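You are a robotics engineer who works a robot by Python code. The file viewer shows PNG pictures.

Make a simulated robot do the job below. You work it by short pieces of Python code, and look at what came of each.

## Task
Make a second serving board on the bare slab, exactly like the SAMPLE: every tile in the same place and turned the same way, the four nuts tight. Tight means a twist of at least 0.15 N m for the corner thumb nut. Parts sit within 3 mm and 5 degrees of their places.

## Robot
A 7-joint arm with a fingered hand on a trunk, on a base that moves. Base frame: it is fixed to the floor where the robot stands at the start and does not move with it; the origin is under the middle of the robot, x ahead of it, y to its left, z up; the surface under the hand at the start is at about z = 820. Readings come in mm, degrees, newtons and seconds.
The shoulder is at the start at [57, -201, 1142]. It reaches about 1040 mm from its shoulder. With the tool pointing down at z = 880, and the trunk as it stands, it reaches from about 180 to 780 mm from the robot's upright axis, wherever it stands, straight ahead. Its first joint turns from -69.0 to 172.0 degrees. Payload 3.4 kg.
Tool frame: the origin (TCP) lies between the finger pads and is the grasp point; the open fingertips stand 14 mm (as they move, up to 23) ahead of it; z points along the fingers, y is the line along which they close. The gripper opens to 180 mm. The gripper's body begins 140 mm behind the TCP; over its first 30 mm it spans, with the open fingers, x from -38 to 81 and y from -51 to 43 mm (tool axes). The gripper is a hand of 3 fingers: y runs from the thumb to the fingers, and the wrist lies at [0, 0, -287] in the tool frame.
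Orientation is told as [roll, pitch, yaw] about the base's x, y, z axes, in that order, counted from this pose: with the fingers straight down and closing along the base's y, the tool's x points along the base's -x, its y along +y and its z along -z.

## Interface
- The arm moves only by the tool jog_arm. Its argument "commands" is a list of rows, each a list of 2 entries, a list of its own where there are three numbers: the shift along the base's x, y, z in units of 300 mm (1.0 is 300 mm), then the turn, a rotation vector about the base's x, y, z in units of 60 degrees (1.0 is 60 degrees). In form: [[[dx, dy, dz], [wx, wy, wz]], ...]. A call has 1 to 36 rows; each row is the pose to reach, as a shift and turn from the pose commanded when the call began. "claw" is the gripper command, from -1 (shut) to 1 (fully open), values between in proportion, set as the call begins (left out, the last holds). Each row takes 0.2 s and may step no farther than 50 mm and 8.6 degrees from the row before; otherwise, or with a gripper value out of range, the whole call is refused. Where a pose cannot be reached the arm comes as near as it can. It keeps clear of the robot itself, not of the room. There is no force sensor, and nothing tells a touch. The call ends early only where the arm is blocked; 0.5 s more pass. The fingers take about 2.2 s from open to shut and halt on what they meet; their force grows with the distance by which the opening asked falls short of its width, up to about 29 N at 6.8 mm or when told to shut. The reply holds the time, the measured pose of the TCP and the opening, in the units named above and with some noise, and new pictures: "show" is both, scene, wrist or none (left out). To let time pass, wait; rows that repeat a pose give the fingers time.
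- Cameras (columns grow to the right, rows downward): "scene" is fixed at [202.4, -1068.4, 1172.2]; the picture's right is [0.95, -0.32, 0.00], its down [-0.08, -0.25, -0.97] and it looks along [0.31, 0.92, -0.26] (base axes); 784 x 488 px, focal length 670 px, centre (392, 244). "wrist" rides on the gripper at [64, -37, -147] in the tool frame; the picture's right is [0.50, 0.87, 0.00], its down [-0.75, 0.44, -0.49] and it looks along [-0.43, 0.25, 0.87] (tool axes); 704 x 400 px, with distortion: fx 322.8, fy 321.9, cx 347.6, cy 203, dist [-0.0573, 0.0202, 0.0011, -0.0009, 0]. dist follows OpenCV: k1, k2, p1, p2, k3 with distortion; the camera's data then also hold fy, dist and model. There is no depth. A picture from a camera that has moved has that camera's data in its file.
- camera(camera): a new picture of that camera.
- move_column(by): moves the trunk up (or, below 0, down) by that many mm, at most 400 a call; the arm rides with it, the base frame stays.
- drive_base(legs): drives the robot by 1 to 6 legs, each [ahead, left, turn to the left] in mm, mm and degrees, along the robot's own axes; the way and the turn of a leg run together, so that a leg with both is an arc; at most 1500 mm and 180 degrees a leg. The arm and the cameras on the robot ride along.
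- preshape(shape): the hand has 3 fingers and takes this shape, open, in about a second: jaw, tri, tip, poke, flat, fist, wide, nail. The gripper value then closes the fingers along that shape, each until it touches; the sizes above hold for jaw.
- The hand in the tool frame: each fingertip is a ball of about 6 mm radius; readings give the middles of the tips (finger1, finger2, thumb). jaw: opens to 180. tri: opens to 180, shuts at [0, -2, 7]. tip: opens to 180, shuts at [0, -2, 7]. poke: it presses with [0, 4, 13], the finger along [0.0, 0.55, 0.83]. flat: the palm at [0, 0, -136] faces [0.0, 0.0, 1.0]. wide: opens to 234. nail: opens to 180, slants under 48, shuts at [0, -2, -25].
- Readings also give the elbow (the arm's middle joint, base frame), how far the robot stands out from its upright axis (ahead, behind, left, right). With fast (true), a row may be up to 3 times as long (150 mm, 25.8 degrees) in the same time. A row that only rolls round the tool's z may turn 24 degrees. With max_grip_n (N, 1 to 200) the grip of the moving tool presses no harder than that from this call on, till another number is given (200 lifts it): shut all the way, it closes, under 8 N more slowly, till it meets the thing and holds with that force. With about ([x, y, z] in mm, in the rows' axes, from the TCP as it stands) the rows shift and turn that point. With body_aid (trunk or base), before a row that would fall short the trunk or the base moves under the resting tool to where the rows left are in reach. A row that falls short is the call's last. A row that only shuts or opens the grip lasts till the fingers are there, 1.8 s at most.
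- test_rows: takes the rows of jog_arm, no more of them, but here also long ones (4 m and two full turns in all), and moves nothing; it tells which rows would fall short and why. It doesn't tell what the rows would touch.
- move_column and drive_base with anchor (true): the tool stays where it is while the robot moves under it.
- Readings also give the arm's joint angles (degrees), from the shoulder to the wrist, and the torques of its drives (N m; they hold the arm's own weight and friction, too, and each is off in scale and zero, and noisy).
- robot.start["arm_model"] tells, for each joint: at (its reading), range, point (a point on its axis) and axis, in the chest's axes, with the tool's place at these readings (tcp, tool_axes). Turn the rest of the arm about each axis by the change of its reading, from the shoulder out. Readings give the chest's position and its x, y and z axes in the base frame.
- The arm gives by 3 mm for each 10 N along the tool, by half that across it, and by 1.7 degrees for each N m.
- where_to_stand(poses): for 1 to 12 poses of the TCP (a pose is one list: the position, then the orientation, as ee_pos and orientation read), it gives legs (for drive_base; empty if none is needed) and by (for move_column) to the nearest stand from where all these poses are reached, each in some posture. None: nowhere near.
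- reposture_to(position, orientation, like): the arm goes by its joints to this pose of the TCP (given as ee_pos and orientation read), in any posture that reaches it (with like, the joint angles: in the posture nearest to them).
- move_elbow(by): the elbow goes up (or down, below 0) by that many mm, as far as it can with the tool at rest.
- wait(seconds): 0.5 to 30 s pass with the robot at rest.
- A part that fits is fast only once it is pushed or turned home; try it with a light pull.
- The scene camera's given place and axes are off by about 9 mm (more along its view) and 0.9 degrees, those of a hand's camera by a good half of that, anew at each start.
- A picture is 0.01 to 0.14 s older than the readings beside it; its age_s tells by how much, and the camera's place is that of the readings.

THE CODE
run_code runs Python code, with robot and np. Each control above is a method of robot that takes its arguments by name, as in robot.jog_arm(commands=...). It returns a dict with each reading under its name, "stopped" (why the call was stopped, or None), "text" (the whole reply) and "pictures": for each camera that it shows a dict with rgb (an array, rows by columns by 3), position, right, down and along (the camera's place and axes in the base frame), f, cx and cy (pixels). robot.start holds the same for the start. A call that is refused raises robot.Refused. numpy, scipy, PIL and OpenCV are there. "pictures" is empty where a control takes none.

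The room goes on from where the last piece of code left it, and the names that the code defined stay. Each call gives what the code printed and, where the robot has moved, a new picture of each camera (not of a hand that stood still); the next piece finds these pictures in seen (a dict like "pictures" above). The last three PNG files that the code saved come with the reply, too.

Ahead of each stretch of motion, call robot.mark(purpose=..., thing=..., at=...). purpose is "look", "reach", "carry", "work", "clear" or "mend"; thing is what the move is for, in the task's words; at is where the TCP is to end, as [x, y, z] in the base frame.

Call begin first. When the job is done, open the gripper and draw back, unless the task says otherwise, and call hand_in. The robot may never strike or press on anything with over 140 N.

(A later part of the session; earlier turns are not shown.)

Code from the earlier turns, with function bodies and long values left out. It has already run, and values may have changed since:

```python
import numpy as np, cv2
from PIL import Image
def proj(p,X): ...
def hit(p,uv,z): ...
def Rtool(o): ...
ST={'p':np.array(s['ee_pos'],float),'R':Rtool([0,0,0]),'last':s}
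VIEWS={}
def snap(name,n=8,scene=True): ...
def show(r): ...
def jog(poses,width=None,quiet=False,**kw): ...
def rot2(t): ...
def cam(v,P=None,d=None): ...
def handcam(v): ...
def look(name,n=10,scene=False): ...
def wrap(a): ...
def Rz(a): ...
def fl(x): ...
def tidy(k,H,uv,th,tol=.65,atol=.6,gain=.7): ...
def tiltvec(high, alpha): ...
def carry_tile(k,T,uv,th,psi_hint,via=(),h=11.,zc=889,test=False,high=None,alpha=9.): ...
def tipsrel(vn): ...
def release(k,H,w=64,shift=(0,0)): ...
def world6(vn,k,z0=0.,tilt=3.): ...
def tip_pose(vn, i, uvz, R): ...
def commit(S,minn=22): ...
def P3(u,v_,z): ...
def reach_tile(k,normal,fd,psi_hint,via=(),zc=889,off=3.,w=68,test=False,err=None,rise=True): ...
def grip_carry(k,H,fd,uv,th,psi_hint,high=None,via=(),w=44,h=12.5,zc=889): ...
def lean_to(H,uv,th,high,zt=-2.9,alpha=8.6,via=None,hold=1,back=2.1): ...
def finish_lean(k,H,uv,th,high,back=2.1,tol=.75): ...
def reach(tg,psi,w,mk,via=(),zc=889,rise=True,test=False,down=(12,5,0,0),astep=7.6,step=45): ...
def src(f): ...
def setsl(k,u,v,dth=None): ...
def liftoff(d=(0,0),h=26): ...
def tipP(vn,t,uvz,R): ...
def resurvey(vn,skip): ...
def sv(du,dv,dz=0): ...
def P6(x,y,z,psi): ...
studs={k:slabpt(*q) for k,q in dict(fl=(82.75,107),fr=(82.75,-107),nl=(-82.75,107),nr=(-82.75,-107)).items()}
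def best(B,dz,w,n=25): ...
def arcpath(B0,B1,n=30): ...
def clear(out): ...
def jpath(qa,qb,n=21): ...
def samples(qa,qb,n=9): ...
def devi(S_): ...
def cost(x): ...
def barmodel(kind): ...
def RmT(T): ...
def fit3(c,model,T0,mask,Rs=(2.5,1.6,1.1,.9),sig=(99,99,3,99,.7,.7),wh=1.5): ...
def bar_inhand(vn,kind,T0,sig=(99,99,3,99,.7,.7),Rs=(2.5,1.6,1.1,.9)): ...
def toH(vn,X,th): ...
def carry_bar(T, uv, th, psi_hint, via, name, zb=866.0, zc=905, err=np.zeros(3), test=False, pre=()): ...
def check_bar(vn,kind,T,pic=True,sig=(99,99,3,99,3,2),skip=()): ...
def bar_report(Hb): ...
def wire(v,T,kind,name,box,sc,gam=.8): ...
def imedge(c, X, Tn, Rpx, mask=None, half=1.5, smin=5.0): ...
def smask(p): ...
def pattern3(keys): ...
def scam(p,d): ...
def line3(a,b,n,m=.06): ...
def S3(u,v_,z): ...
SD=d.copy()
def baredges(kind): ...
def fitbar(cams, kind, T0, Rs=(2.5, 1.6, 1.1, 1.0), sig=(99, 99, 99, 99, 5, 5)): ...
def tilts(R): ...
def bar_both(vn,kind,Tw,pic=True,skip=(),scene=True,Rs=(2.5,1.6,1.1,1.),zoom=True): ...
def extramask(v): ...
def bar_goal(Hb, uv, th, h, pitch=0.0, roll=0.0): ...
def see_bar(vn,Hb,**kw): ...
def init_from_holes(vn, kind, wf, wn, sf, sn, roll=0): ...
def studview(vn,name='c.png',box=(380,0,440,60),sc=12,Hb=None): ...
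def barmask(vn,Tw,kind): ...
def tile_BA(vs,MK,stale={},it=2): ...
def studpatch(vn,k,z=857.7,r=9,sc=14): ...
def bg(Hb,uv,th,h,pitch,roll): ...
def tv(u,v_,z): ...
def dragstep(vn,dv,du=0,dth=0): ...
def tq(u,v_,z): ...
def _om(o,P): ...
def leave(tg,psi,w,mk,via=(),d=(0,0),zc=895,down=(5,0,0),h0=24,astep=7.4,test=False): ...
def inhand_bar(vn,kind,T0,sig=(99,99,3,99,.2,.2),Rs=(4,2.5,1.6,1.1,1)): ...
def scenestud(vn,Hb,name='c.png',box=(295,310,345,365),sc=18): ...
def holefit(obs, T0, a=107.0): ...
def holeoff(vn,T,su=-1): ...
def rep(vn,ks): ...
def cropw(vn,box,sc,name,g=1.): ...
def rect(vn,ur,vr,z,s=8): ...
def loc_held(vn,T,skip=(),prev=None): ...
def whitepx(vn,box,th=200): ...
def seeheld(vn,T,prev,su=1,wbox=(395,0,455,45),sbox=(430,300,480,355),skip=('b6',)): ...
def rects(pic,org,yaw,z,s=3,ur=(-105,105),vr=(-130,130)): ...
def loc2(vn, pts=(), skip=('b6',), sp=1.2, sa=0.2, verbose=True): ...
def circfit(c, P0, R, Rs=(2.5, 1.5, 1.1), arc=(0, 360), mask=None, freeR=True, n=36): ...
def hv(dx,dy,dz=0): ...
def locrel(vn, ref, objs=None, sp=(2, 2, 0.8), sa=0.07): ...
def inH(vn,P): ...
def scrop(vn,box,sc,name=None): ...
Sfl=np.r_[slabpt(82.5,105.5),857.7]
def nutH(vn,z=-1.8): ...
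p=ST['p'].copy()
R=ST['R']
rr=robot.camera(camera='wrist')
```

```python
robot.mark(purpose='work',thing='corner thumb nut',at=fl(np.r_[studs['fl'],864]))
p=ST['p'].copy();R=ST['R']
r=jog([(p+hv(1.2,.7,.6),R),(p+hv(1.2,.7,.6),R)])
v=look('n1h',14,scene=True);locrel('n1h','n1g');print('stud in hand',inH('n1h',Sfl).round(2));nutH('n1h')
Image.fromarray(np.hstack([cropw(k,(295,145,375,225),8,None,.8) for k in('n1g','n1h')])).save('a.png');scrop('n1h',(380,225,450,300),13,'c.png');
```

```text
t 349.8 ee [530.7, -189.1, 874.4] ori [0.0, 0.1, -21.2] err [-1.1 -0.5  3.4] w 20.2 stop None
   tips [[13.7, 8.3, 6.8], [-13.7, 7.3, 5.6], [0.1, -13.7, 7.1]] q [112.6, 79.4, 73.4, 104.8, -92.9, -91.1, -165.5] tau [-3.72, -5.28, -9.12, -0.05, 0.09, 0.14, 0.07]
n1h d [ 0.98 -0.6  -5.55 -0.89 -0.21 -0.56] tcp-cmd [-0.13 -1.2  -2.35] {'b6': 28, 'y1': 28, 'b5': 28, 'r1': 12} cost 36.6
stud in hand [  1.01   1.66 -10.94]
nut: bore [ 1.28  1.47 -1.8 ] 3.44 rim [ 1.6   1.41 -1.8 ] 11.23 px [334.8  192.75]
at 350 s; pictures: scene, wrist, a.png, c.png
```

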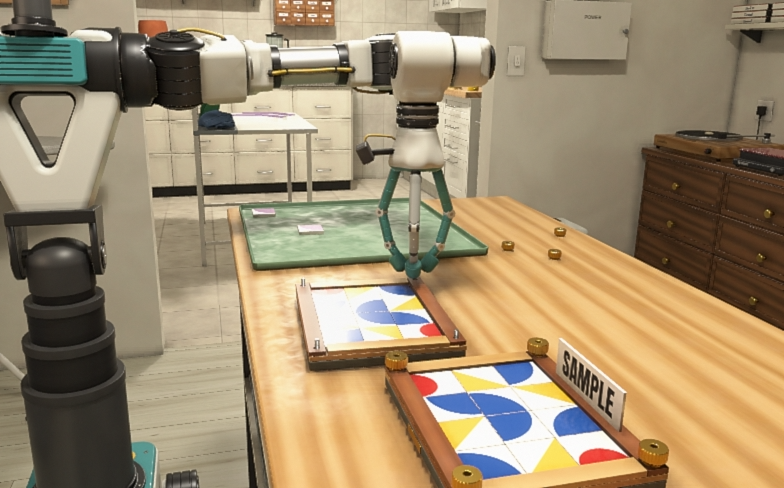

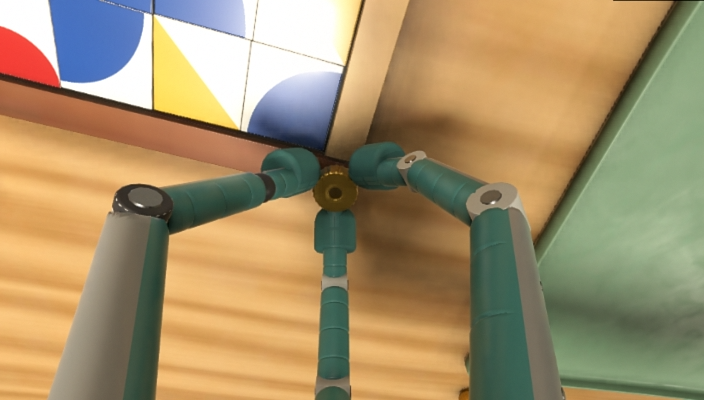

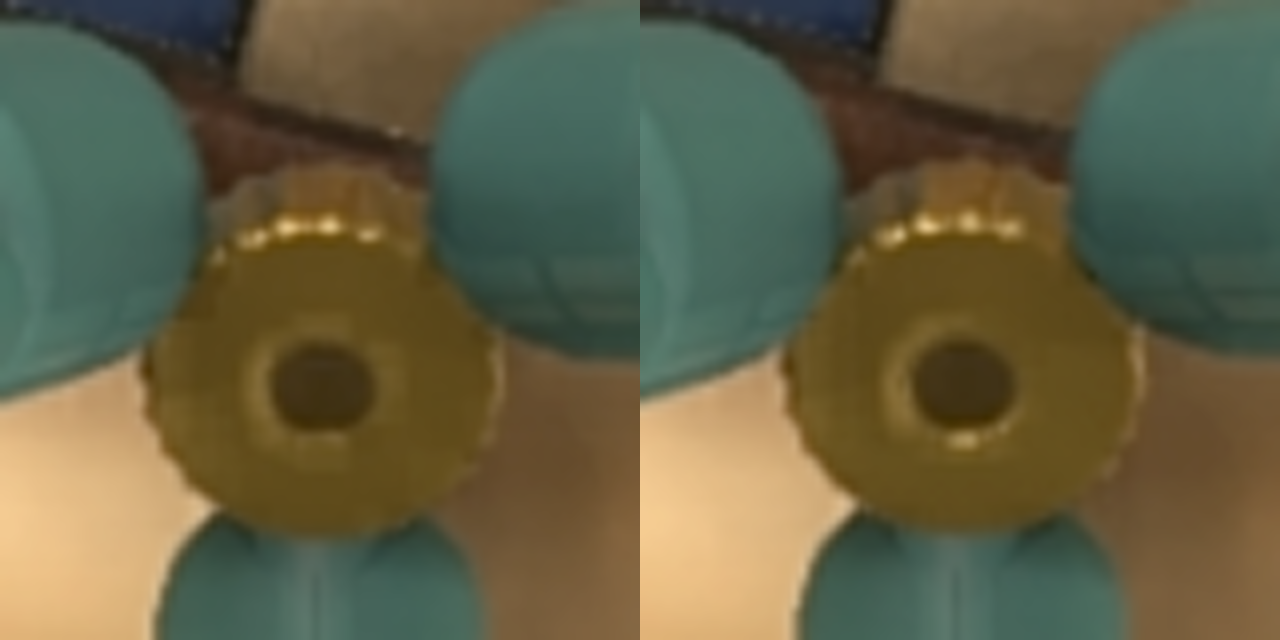

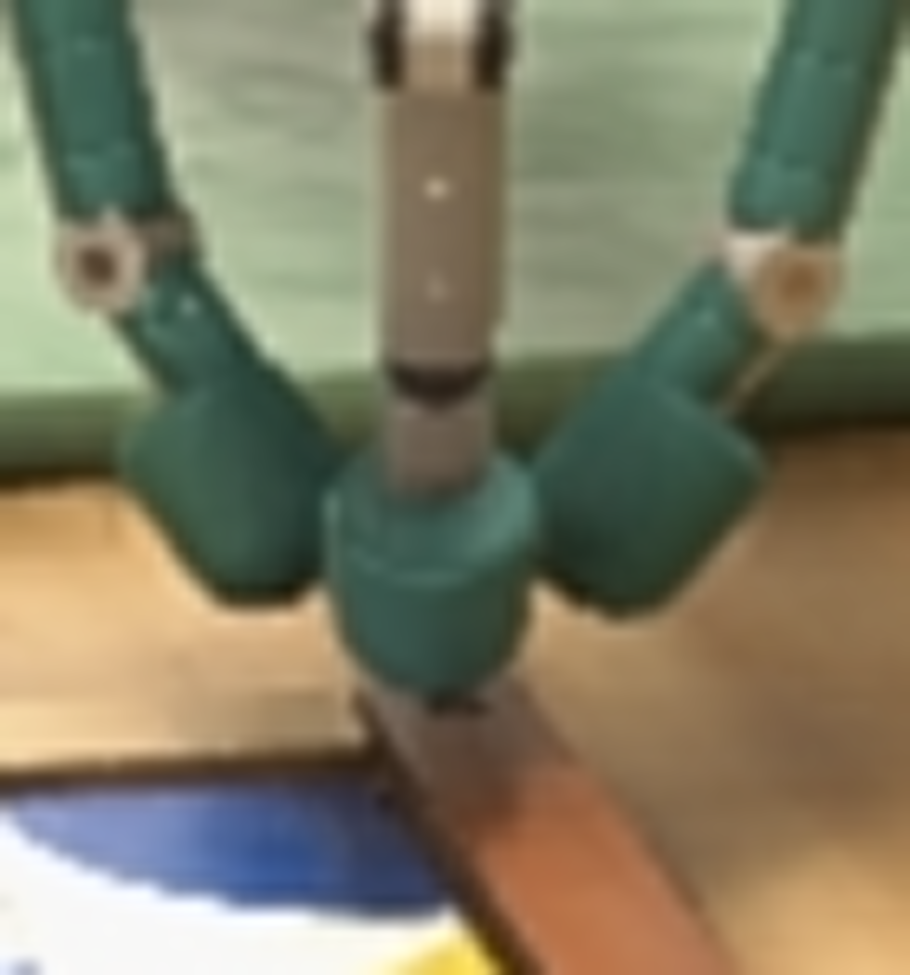

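```python
def turn(dpsi,e=(0,0),dz=0.,dxy=(0,0),step=23.5,width=None,hold=0,quiet=False,ease=True,**kw):
    # roll about the vertical through the hand point e (H frame); dz and dxy are spread over the turn
    p0=ST['p'].copy();y0=ST['yaw'];e=np.array(e,float);n=int(np.ceil(abs(dpsi)/step+(1 if ease else 0)));w=np.ones(n)
    if ease and n>2: w[0]=w[-1]=.5
    s=np.r_[np.cumsum(w)/w.sum(),[1.]*hold];rows=[]
    for t in s:
        d=np.r_[rot2(y0)@e-rot2(y0+dpsi*t)@e+np.array(dxy)*t,dz*t];rows.append([fl(d/300) if False else [float(x) for x in d/300],[0.,0.,float(dpsi*t/60)]])
    if width is not None: kw['claw']=float(np.clip(width/90-1,-1,1))
    try: r=robot.jog_arm(commands=rows,**kw)
    except robot.Refused as ex:
        print('refused:',str(ex)[:160]);r=robot.jog_arm(commands=rows,fast=True,**kw)
    ST['last']=r
    if r['stopped']:
        print('STOPPED',r['text']);ST['p']=np.array(r['ee_pos'],float);ST['R']=Rtool(r['orientation']);ST['yaw']=y0+dpsi+wrap(r['orientation'][2]-y0-dpsi)
    else: ST['p']=p0+d;ST['R']=Rz(dpsi)@ST['R'];ST['yaw']=y0+dpsi
    if not quiet: show(r)
    return r
r=turn(-60,(1.3,1.5),0,step=20)
v=look('n1i',14,scene=True);v['d']=np.zeros(6);nutH('n1i')
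Image.fromarray(np.hstack([cropw(k,(295,145,375,225),8,None,.8) for k in('n1h','n1i')])).save('a.png');scrop('n1i',(390,248,440,295),20,'c.png');
```

```text
t 351.3 ee [532.8, -187.2, 871.1] ori [-0.2, 0.0, -80.9] err [ 0.9 -0.6  0.1] w 20.1 stop None
   tips [[12.8, 7.8, 6.9], [-14.2, 7.5, 7.0], [0.1, -13.7, 7.1]] q [112.4, 78.9, 73.9, 105.0, -93.0, -90.7, -105.4] tau [-5.22, -4.42, -11.11, 1.13, -0.75, -0.29, -0.02]
nut: bore [ 1.38  1.58 -1.8 ] 3.45 rim [ 1.5   1.61 -1.8 ] 11.26 px [334.9 193. ]
at 351 s; pictures: scene, wrist, a.png, c.png
```

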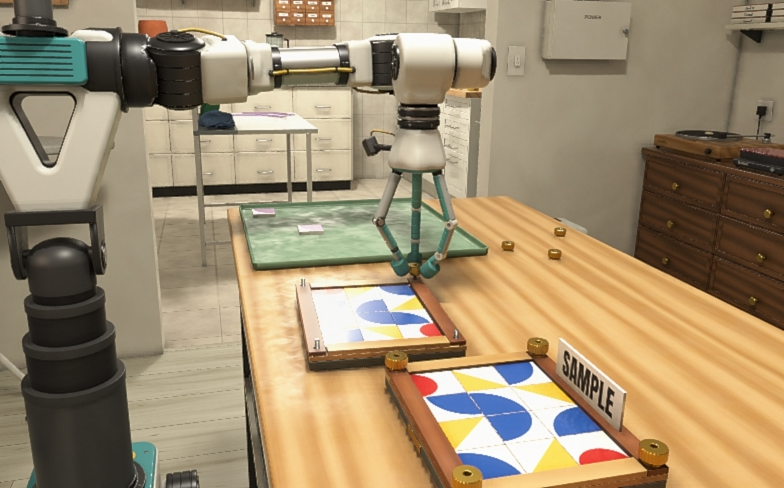

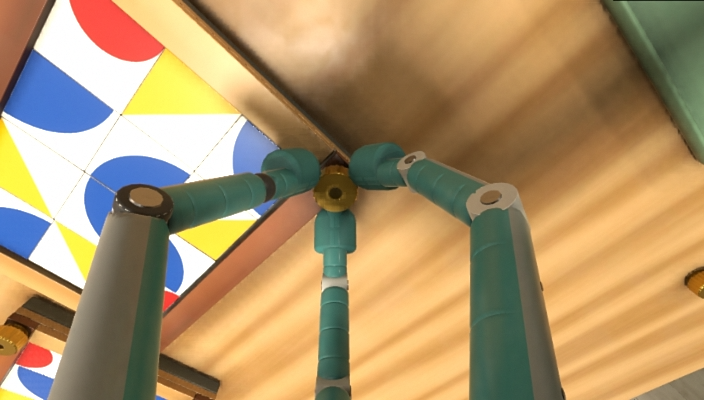

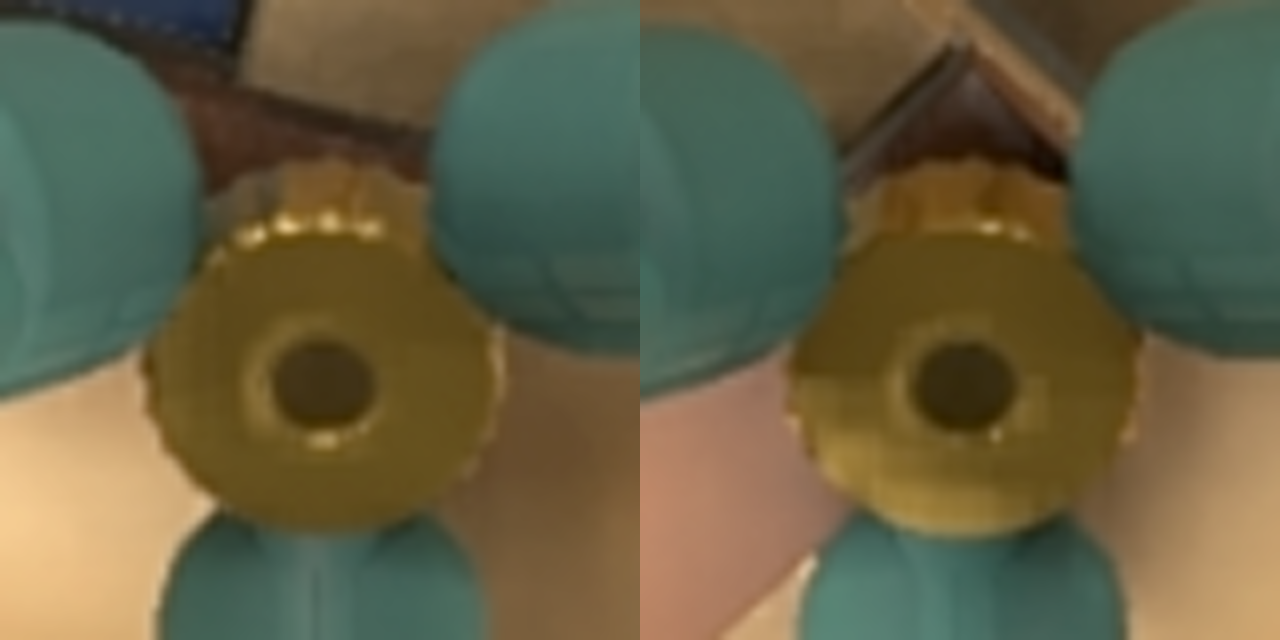

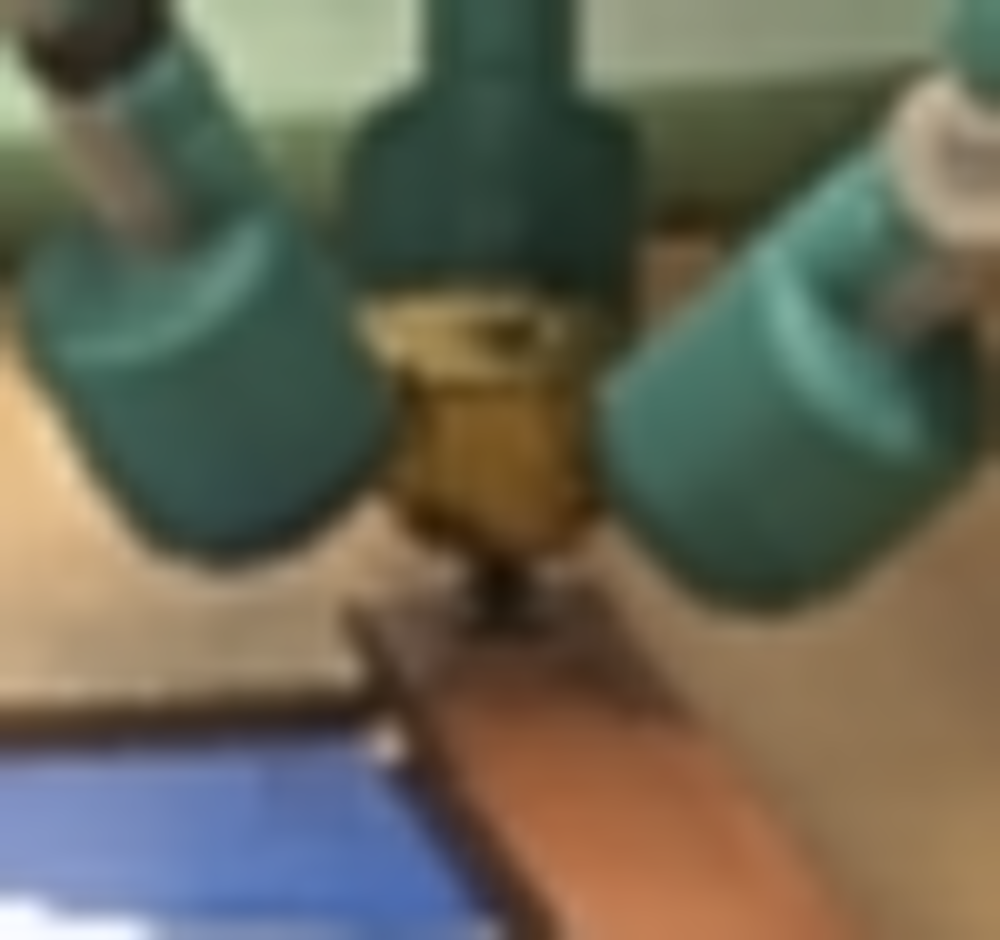

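```python
def nutz(vn,st,z0=866.,name='c.png',draw=True):
    # height of the nut's top from its bore in the scene picture (stud position known)
    v=VIEWS[vn];c=scam(v['scene'],SD);u=proj(c,np.array([np.r_[studs[st],z] for z in(847,861.5,z0)]));x0,y0=int(u[0,0])-25,int(u[0,1])-32;sc=20
    im=scrop(vn,(x0,y0,x0+50,y0+45),sc)
    for z in(847,861.5,863.5,865.5,867.5,869.5):
        q=(proj(c,np.r_[studs[st],z][None])[0]-[x0,y0]+.5)*sc;cv2.line(im,(int(q[0])-130,int(q[1])),(int(q[0])-85,int(q[1])),(255,0,0),1);cv2.line(im,(int(q[0])+85,int(q[1])),(int(q[0])+130,int(q[1])),(255,0,0),1);cv2.putText(im,str(z),(int(q[0])+135,int(q[1])+5),0,.5,(255,255,255),1)
    if name: Image.fromarray(im).save(name)
    return im
r=turn(-240,(1.3,1.5),-2.2,dxy=(0,0))
v=look('n1j',14,scene=True);v['d']=np.zeros(6);nutH('n1j')
Image.fromarray(np.hstack([cropw(k,(295,145,375,225),8,None,.8) for k in('n1i','n1j')])).save('a.png')
Image.fromarray(np.hstack([nutz(k,'fl',name=None)[100:750,200:850] for k in('n1i','n1j')])).save('c.png')
```

```text
t 354.3 ee [534.4, -189.3, 868.5] ori [0.1, 0.0, 39.0] err [ 0.9  0.3 -0.3] w 19.8 stop None
   tips [[12.8, 7.8, 6.9], [-14.0, 8.9, 5.9], [0.1, -13.7, 7.1]] q [111.3, 79.5, 74.9, 104.5, -92.5, -90.8, 134.7] tau [-5.34, -3.47, -11.31, 0.94, -0.86, 0.52, 0.1]
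nut: bore [ 1.25  1.67 -1.8 ] 3.38 rim [ 1.5   1.69 -1.8 ] 11.21 px [335.17 192.88]
at 354 s; pictures: scene, wrist, a.png, c.png
```

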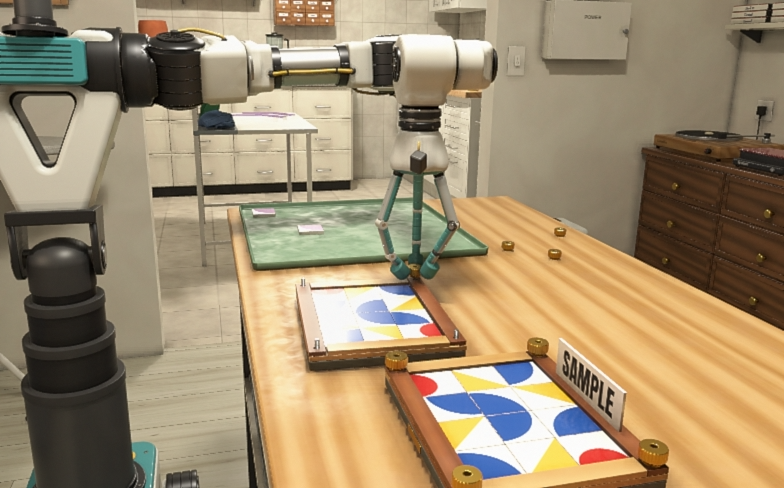

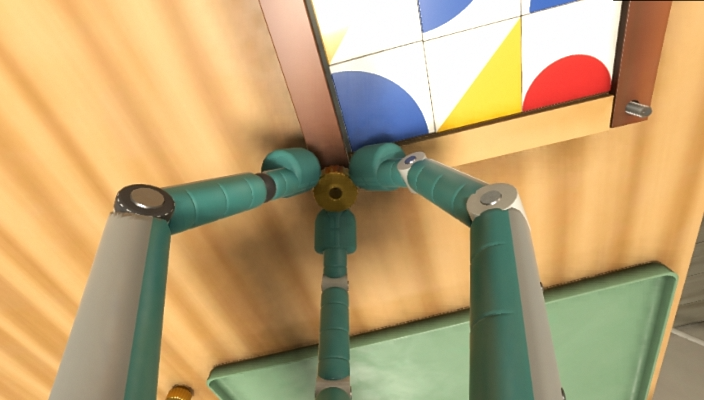

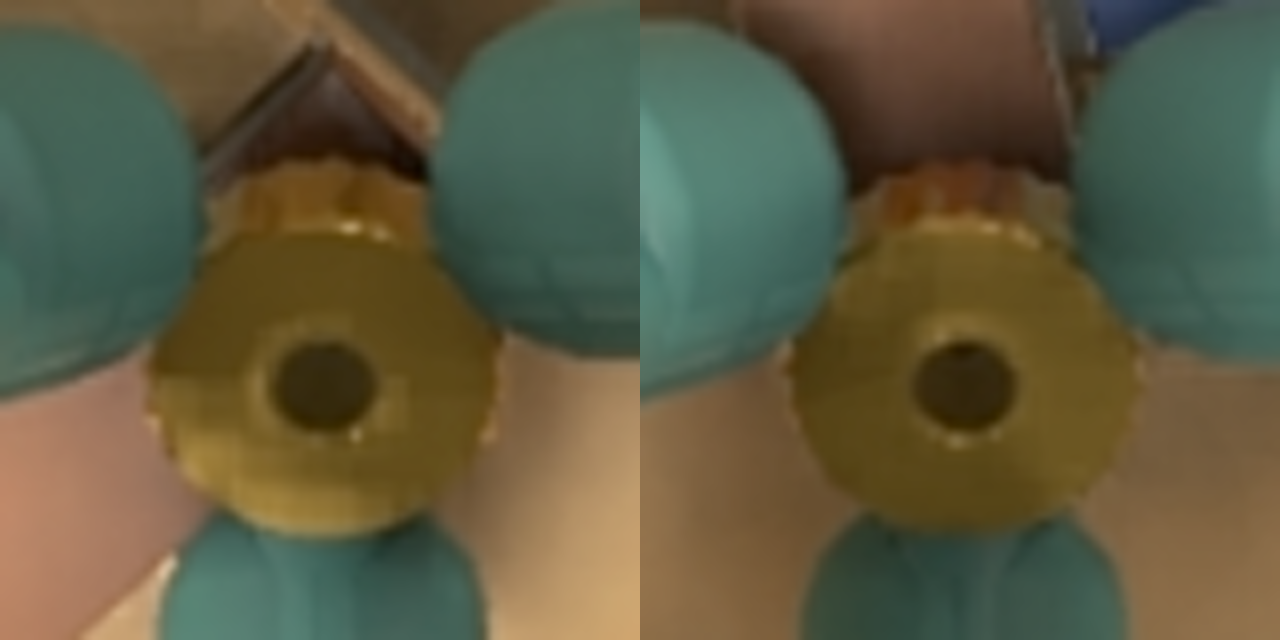

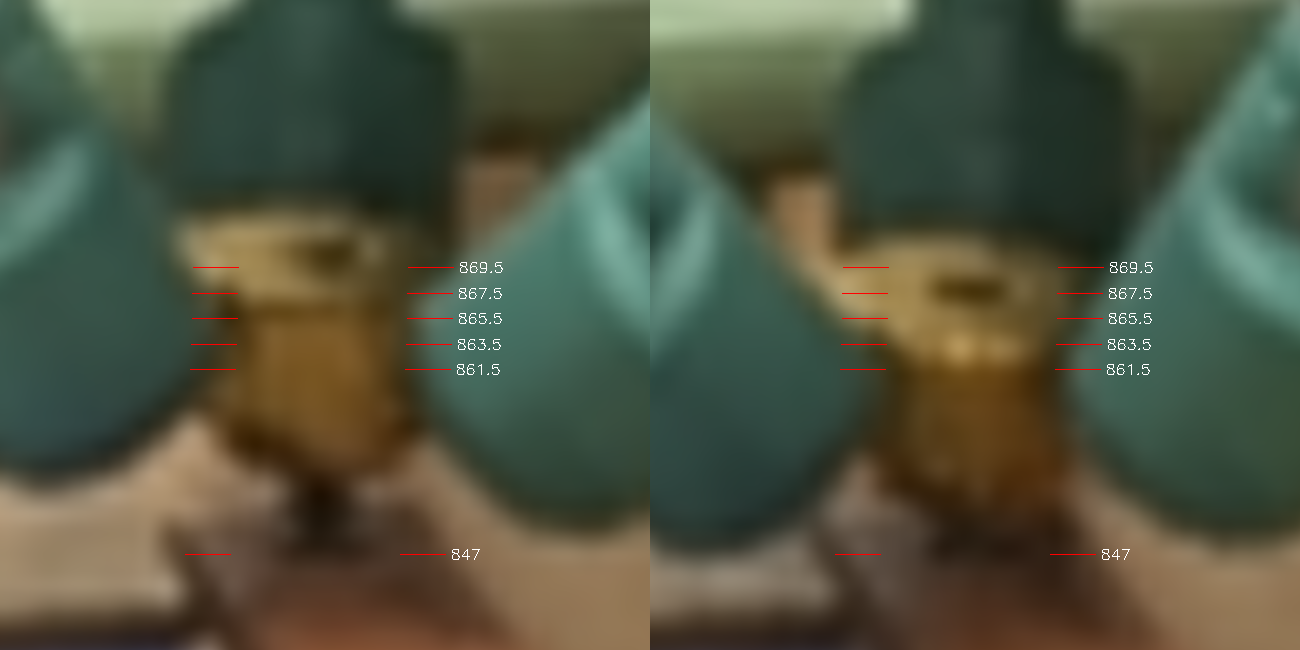

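```python
r=turn(-33,(1.3,1.5),-.6,step=20,ease=False)
C=ST['p'][:2]+rot2(ST['yaw'])@[1.3,1.6];print(C)
p=ST['p'].copy();r=jog([(p,ST['R'])],33,max_grip_n=200)
r=turn(333,(0,0),0,dxy=C-p[:2])
v=look('n1k',14,scene=True);v['d']=np.zeros(6);nutH('n1k')
cropw('n1k',(280,130,400,250),8,'a.png',.8);nutz('n1k','fl');
```

```text
t 355.3 ee [533.8, -189.8, 869.8] ori [0.0, 0.1, 6.0] err [ 1.3 -0.5  1.6] w 19.8 stop None
   tips [[12.8, 7.8, 6.9], [-13.3, 8.1, 6.2], [0.1, -13.7, 7.1]] q [111.2, 79.5, 75.0, 104.7, -92.5, -90.9, 167.5] tau [-5.77, -4.13, -11.08, 0.16, -0.81, 0.13, 0.05]
[ 533.58725816 -187.55584024]
t 356.7 ee [533.7, -189.7, 870.0] ori [0.1, 0.1, 6.1] err [ 1.2 -0.4  1.8] w 32.4 stop None
   tips [[19.4, 10.9, 6.6], [-19.6, 11.7, 6.9], [-0.3, -22.6, 7.1]] q [111.2, 79.5, 75.0, 104.6, -92.5, -90.9, 167.5] tau [-5.22, -3.51, -11.0, 0.68, -0.62, 0.18, 0.09]
t 360.6 ee [533.3, -186.7, 867.9] ori [-0.1, 0.2, -21.0] err [-0.3  0.9 -0.3] w 32.8 stop None
   tips [[21.1, 11.4, 7.2], [-19.6, 11.7, 6.9], [-0.3, -22.6, 7.1]] q [114.0, 79.0, 73.0, 104.8, -93.0, -89.9, -165.2] tau [-5.01, -5.08, -10.99, 0.51, -0.75, 0.29, -0.01]
nut: bore [ 1.07  0.18 -1.8 ] 3.33 rim [ 0.49  0.15 -1.8 ] 11.69 px [332.84 191.37]
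at 361 s; pictures: scene, wrist, a.png, c.png
```

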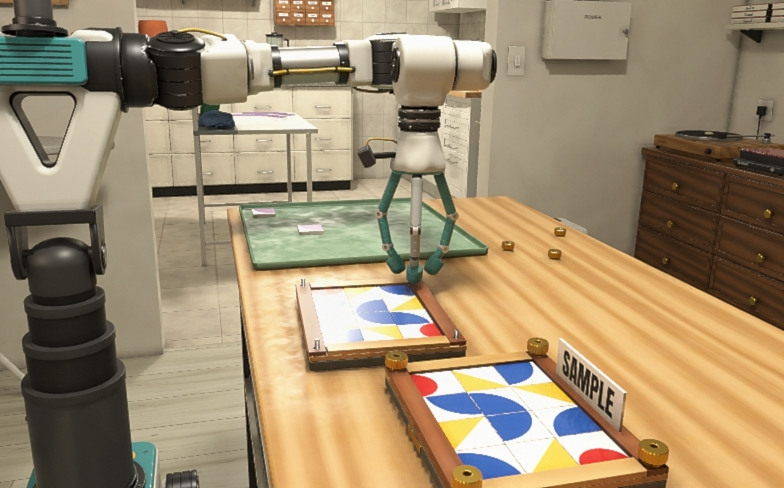

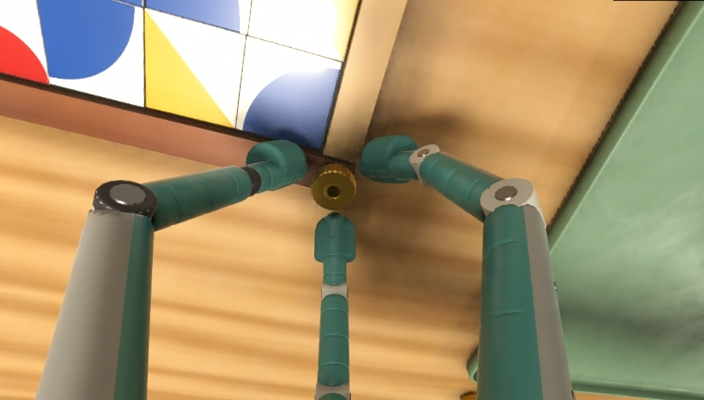

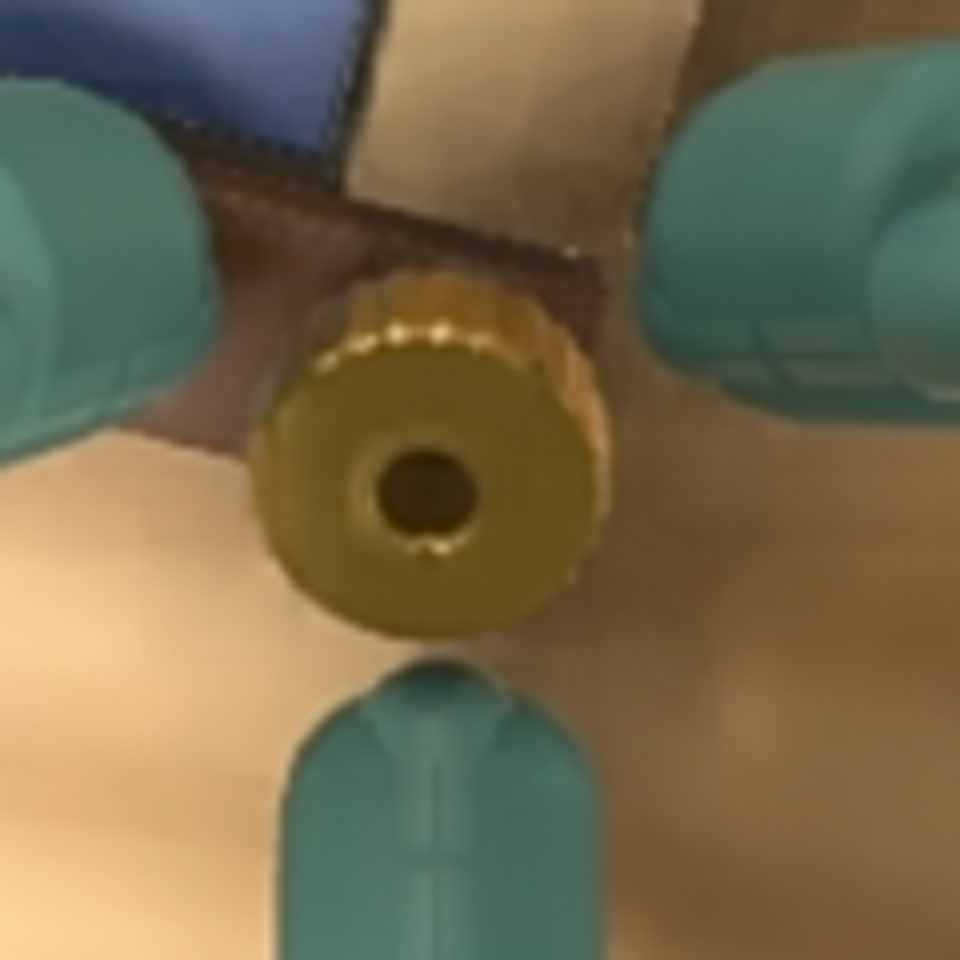

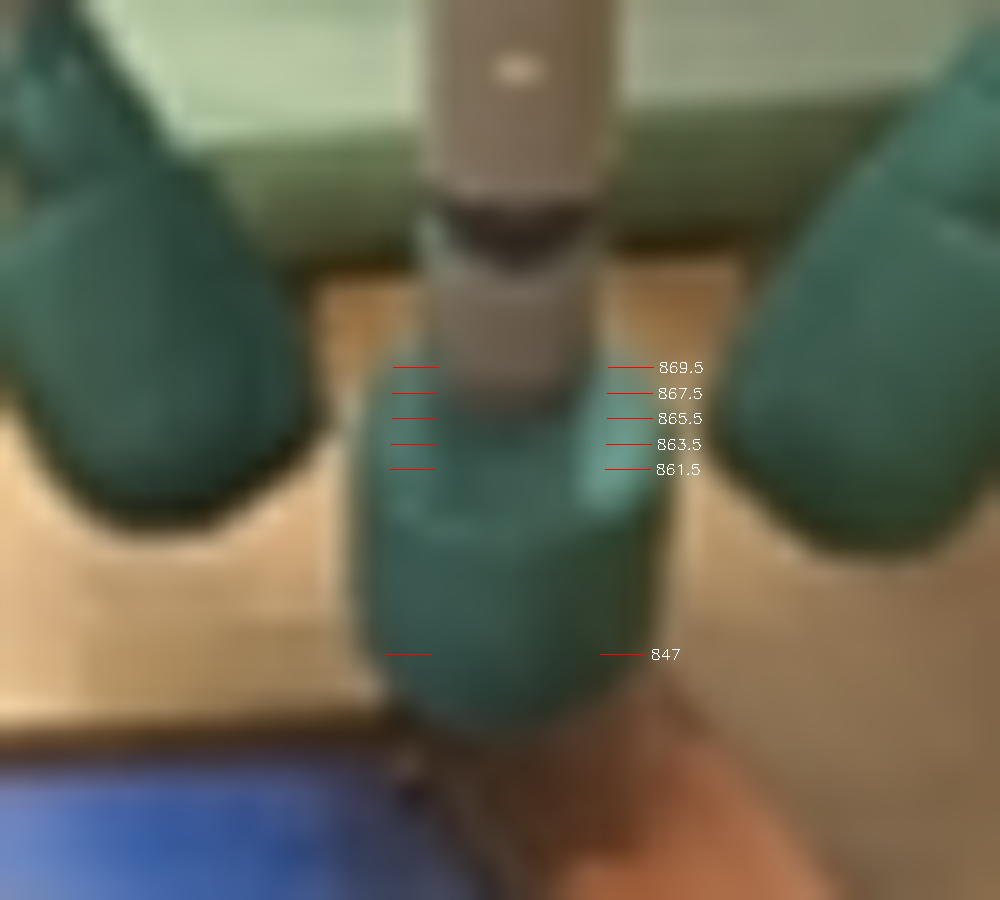

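```python
p=ST['p']+hv(.5,.1,0);r=jog([(ST['p'].copy(),ST['R'])],14,max_grip_n=8)
v=look('n1l',10);v['d']=np.zeros(6);nutH('n1l')
r=turn(-333,(.5,.3),-2.6)
v=look('n1m',14,scene=True);v['d']=np.zeros(6);nutH('n1m')
Image.fromarray(np.hstack([cropw(k,(295,145,375,225),8,None,.8) for k in('n1l','n1m')])).save('a.png');nutz('n1m','fl');
```

```text
t 361.7 ee [533.2, -186.8, 867.5] ori [-0.1, 0.2, -21.1] err [-0.4  0.8 -0.7] w 19.7 stop None
   tips [[13.3, 8.4, 7.3], [-14.1, 8.4, 7.7], [-0.3, -14.7, 7.3]] q [114.0, 78.9, 73.1, 104.8, -93.0, -89.9, -165.2] tau [-4.86, -4.8, -11.53, 0.66, -0.49, -0.03, 0.07]
nut: bore [ 1.24  0.31 -1.8 ] 3.34 rim [ 1.13  0.28 -1.8 ] 11.4 px [332.89 191.74]
t 365.6 ee [533.5, -188.4, 866.2] ori [-0.1, 0.1, 5.8] err [-0.2 -0.6  0.6] w 19.9 stop None
   tips [[14.2, 7.5, 6.8], [-12.9, 8.4, 7.1], [-0.3, -14.7, 7.3]] q [112.2, 79.0, 74.7, 104.9, -92.5, -90.0, 167.7] tau [-4.64, -4.71, -9.67, 0.88, -0.47, -0.29, 0.01]
nut: bore [ 1.1   0.33 -1.8 ] 3.35 rim [ 1.25  0.28 -1.8 ] 11.22 px [333.05 191.55]
at 366 s; pictures: scene, wrist, a.png, c.png
```

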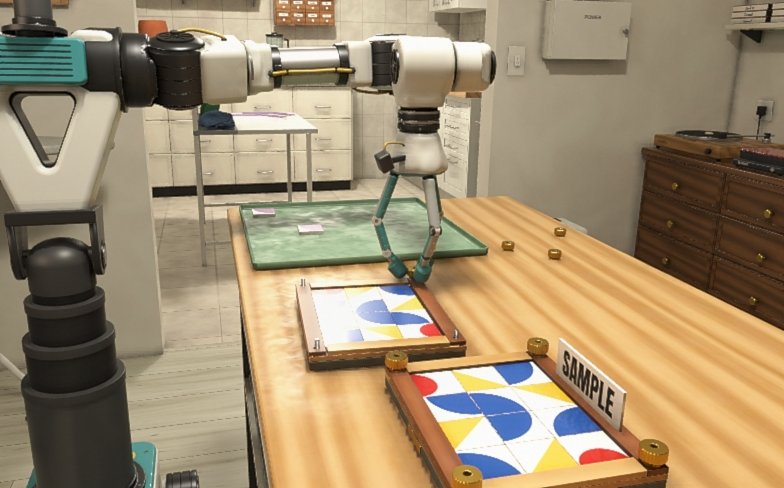

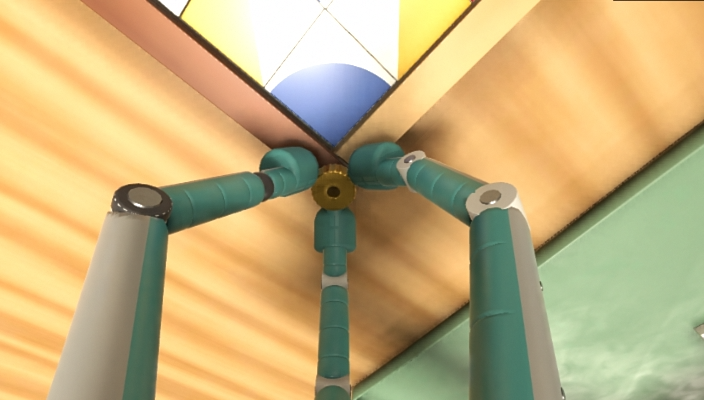

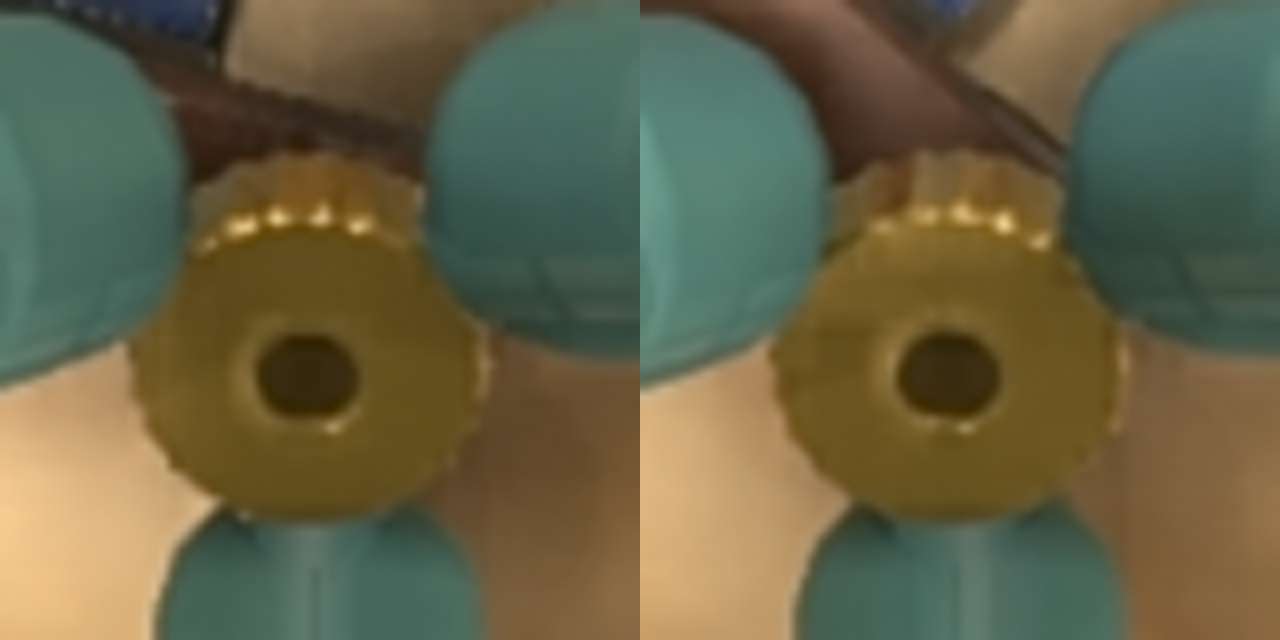

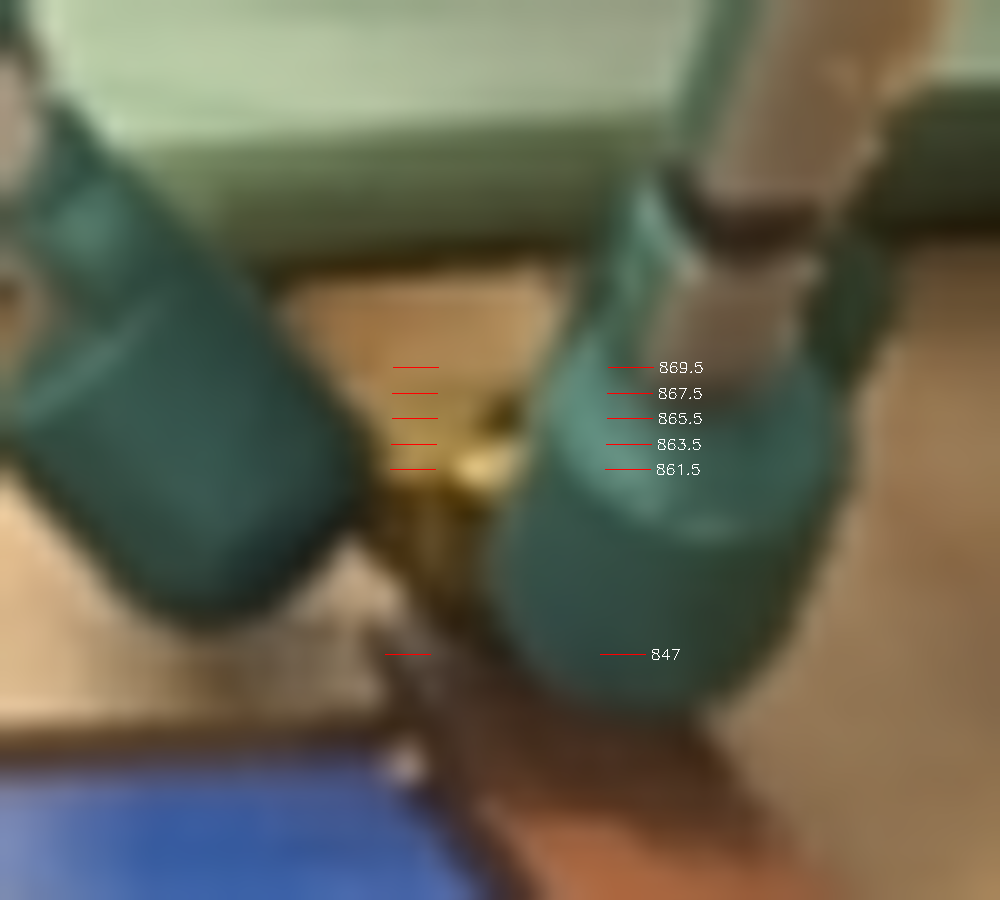

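```python
p=ST['p'].copy();r=jog([(p,ST['R'])],33,max_grip_n=200,quiet=True)
r=turn(333,(.5,.3),+.6)
v=look('n1n',14,scene=True)
VIEWS['n1k']['d']=VIEWS['n1h']['d'].copy();locrel('n1k','n1h');locrel('n1n','n1k')
def nut_h(vn,S,z0=-1.8):
    # height of the nut's top: where the ray through its bore passes the stud's axis
    v=VIEWS[vn];c=cam(v);hc=handcam(v);C1,C2=nutH(vn,z0);px=proj(hc,C1[None]);A=hit(c,px,850.)[0];B=hit(c,px,880.)[0];d=B-A
    t=((S[:2]-A[:2])@d[:2])/(d[:2]@d[:2]);P=A+t*d;print('   nut top z %.2f, miss %.2f'%(P[2],np.linalg.norm(P[:2]-S[:2])));return P[2]
nut_h('n1k',Sfl);nut_h('n1n',Sfl)
Image.fromarray(np.hstack([cropw(k,(295,145,375,225),8,None,.8) for k in('n1k','n1n')])).save('a.png')
```

```text
t 370.7 ee [533.4, -186.5, 867.0] ori [0.1, 0.1, -21.0] err [-0.2  1.1  0.8] w 33.7 stop None
   tips [[18.8, 10.8, 6.8], [-20.0, 11.9, 7.9], [0.0, -23.2, 7.1]] q [114.8, 78.9, 72.5, 104.9, -92.9, -89.7, -165.3] tau [-5.11, -5.68, -10.82, 0.86, -0.66, 0.21, -0.02]
n1k d [ 0.98 -1.81 -4.46 -0.92 -0.19 -0.67] tcp-cmd [ 0.63 -1.11 -4.76] {'b6': 23, 'y1': 28, 'b5': 28} cost 21.5
n1n d [ 1.49 -1.57 -4.73 -0.88 -0.2  -0.73] tcp-cmd [ 1.08 -0.6  -4.04] {'b6': 24, 'y1': 28, 'b5': 28, 'r1': 9} cost 27.3
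nut: bore [ 1.07  0.18 -1.8 ] 3.33 rim [ 0.49  0.15 -1.8 ] 11.69 px [332.84 191.37]
   nut top z 865.46, miss 0.21
nut: bore [ 0.99 -0.42 -1.8 ] 3.3 rim [ 0.46 -0.5  -1.8 ] 11.72 px [331.9  190.75]
   nut top z 864.48, miss 0.22
at 371 s; pictures: scene, wrist, a.png
```

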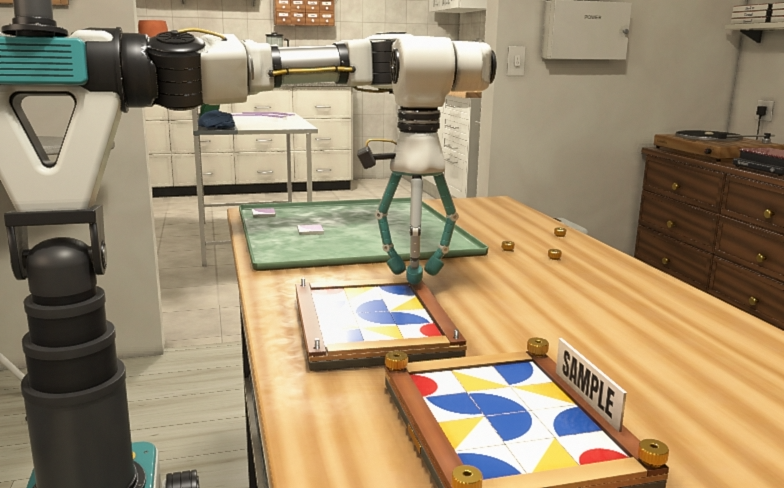

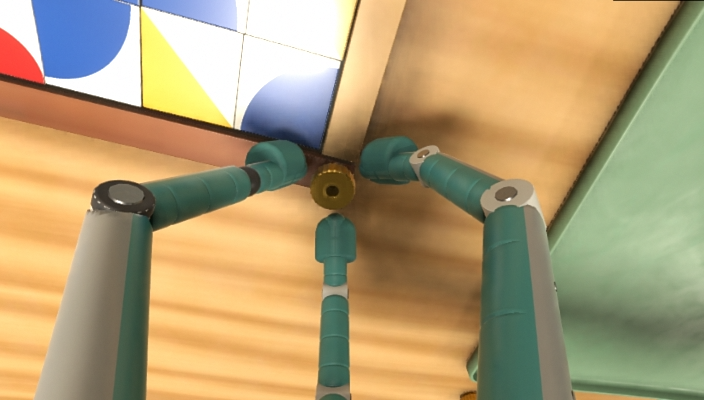

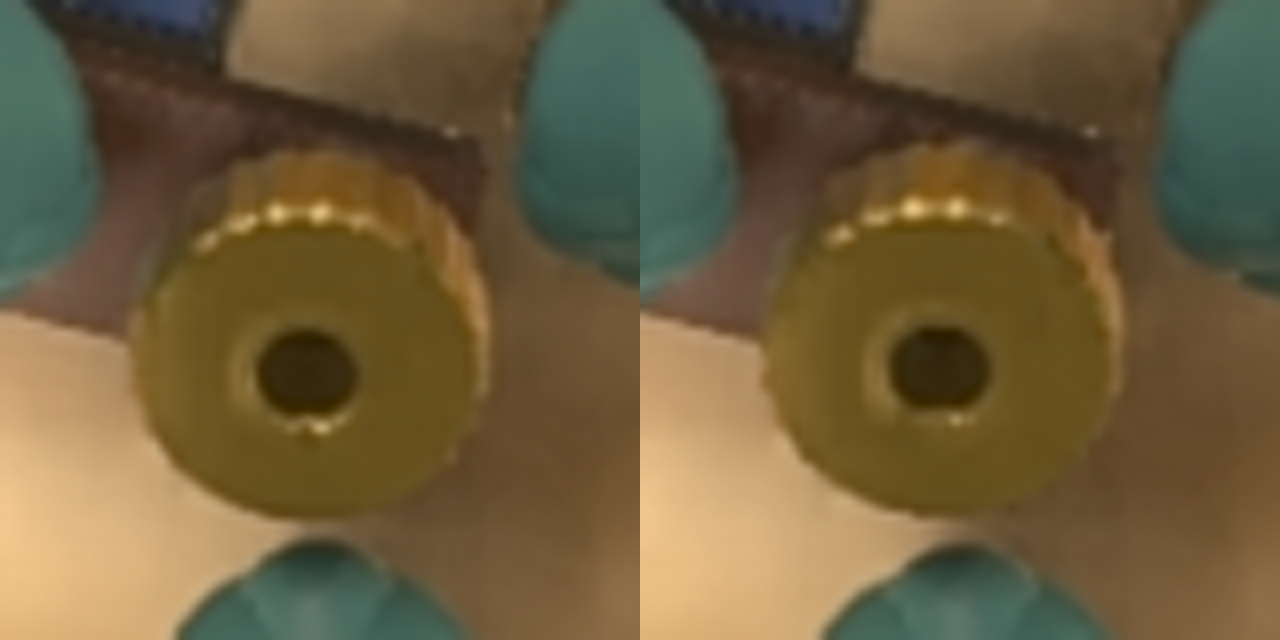

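```python
def turn(dpsi,e=(0,0),dz=0.,dxy=(0,0),step=23.7,width=None,hold=0,quiet=False,ease=True,pre=0,**kw):
    # roll about the vertical through the hand point e (H frame); dz and dxy are spread over the turn; pre: leading rows at rest for the fingers
    p0=ST['p'].copy();y0=ST['yaw'];e=np.array(e,float);n=int(np.ceil(abs(dpsi)/step+(.8 if ease else 0)));w=np.ones(n)
    if ease and n>2: w[0]=w[-1]=.6
    s=np.r_[[0.]*pre,np.cumsum(w)/w.sum(),[1.]*hold];rows=[]
    for t in s:
        d=np.r_[rot2(y0)@e-rot2(y0+dpsi*t)@e+np.array(dxy)*t,dz*t];rows.append([[float(x) for x in d/300],[0.,0.,float(dpsi*t/60)]])
    if width is not None: kw['claw']=float(np.clip(width/90-1,-1,1))
    try: r=robot.jog_arm(commands=rows,**kw)
    except robot.Refused as ex:
        print('refused:',str(ex)[:160]);r=robot.jog_arm(commands=rows,fast=True,**kw)
    ST['last']=r
    if r['stopped']:
        print('STOPPED',r['text']);ST['p']=np.array(r['ee_pos'],float);ST['R']=Rtool(r['orientation']);ST['yaw']=y0+dpsi+wrap(r['orientation'][2]-y0-dpsi)
    else: ST['p']=p0+d;ST['R']=Rz(dpsi)@ST['R'];ST['yaw']=y0+dpsi
    if not quiet: print('t %.1f ee %s yaw err %.1f err %s w %s tips %s j7 %.1f tau %s'%(r['t'],r['ee_pos'],wrap(r['orientation'][2]-ST['yaw']),(np.array(r['ee_pos'])-ST['p']).round(1),r['width'],r['fingertips'],r['joint angles'][6],r['joint torques']))
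    return r
prev='n1n';ims=[]
for k in('n1o','n1p'):
    r=turn(-333,(.4,0),-1.2,width=14,max_grip_n=8,pre=1)
    look(k+'g',8);ims.append(cropw(k+'g',(295,145,375,225),6,None,.8))
    if r['stopped'] or abs(r['joint torques'][6])>.14: print('resistance');break
    r=turn(333,(.4,0),0,width=33,max_grip_n=200,pre=1)
    look(k,14,scene=True);locrel(k,prev);nut_h(k,Sfl);prev=k;ims.append(cropw(k,(295,145,375,225),6,None,.8))
Image.fromarray(np.hstack(ims)).save('a.png')
```

```text
t 375.4 ee [533.7, -188.3, 866.3] yaw err 0.1 err [ 0.1 -0.6  1.3] w 22.2 tips [[13.1, 8.3, 7.0], [-12.9, 7.9, 7.0], [-0.6, -16.0, 5.8]] j7 167.8 tau [-5.44, -4.16, -11.34, 0.62, -0.54, 0.28, 0.07]
t 380.1 ee [532.9, -186.1, 865.8] yaw err -0.1 err [-0.7  1.5  0.8] w 32.9 tips [[20.9, 11.7, 6.2], [-19.8, 11.7, 6.7], [0.6, -22.9, 7.8]] j7 -165.2 tau [-5.17, -5.29, -11.12, 0.46, -0.57, 0.29, -0.01]
n1o d [ 1.66 -1.46 -4.74 -0.88 -0.19 -0.77] tcp-cmd [ 0.97 -0.2  -4.1 ] {'b6': 23, 'y1': 28, 'b5': 28} cost 21.0
nut: bore [ 1.47 -0.66 -1.8 ] 3.37 rim [ 0.88 -0.74 -1.8 ] 11.76 px [331.07 191.27]
   nut top z 863.70, miss 0.22
t 384.8 ee [532.8, -188.0, 863.4] yaw err 0.1 err [-0.8 -0.3 -0.4] w 22.8 tips [[12.8, 6.5, 5.9], [-14.2, 7.4, 6.8], [-0.4, -16.3, 6.8]] j7 167.7 tau [-5.33, -5.48, -11.31, -0.06, -0.42, 0.05, 0.15]
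resistance
at 385 s; pictures: scene, wrist, a.png
```

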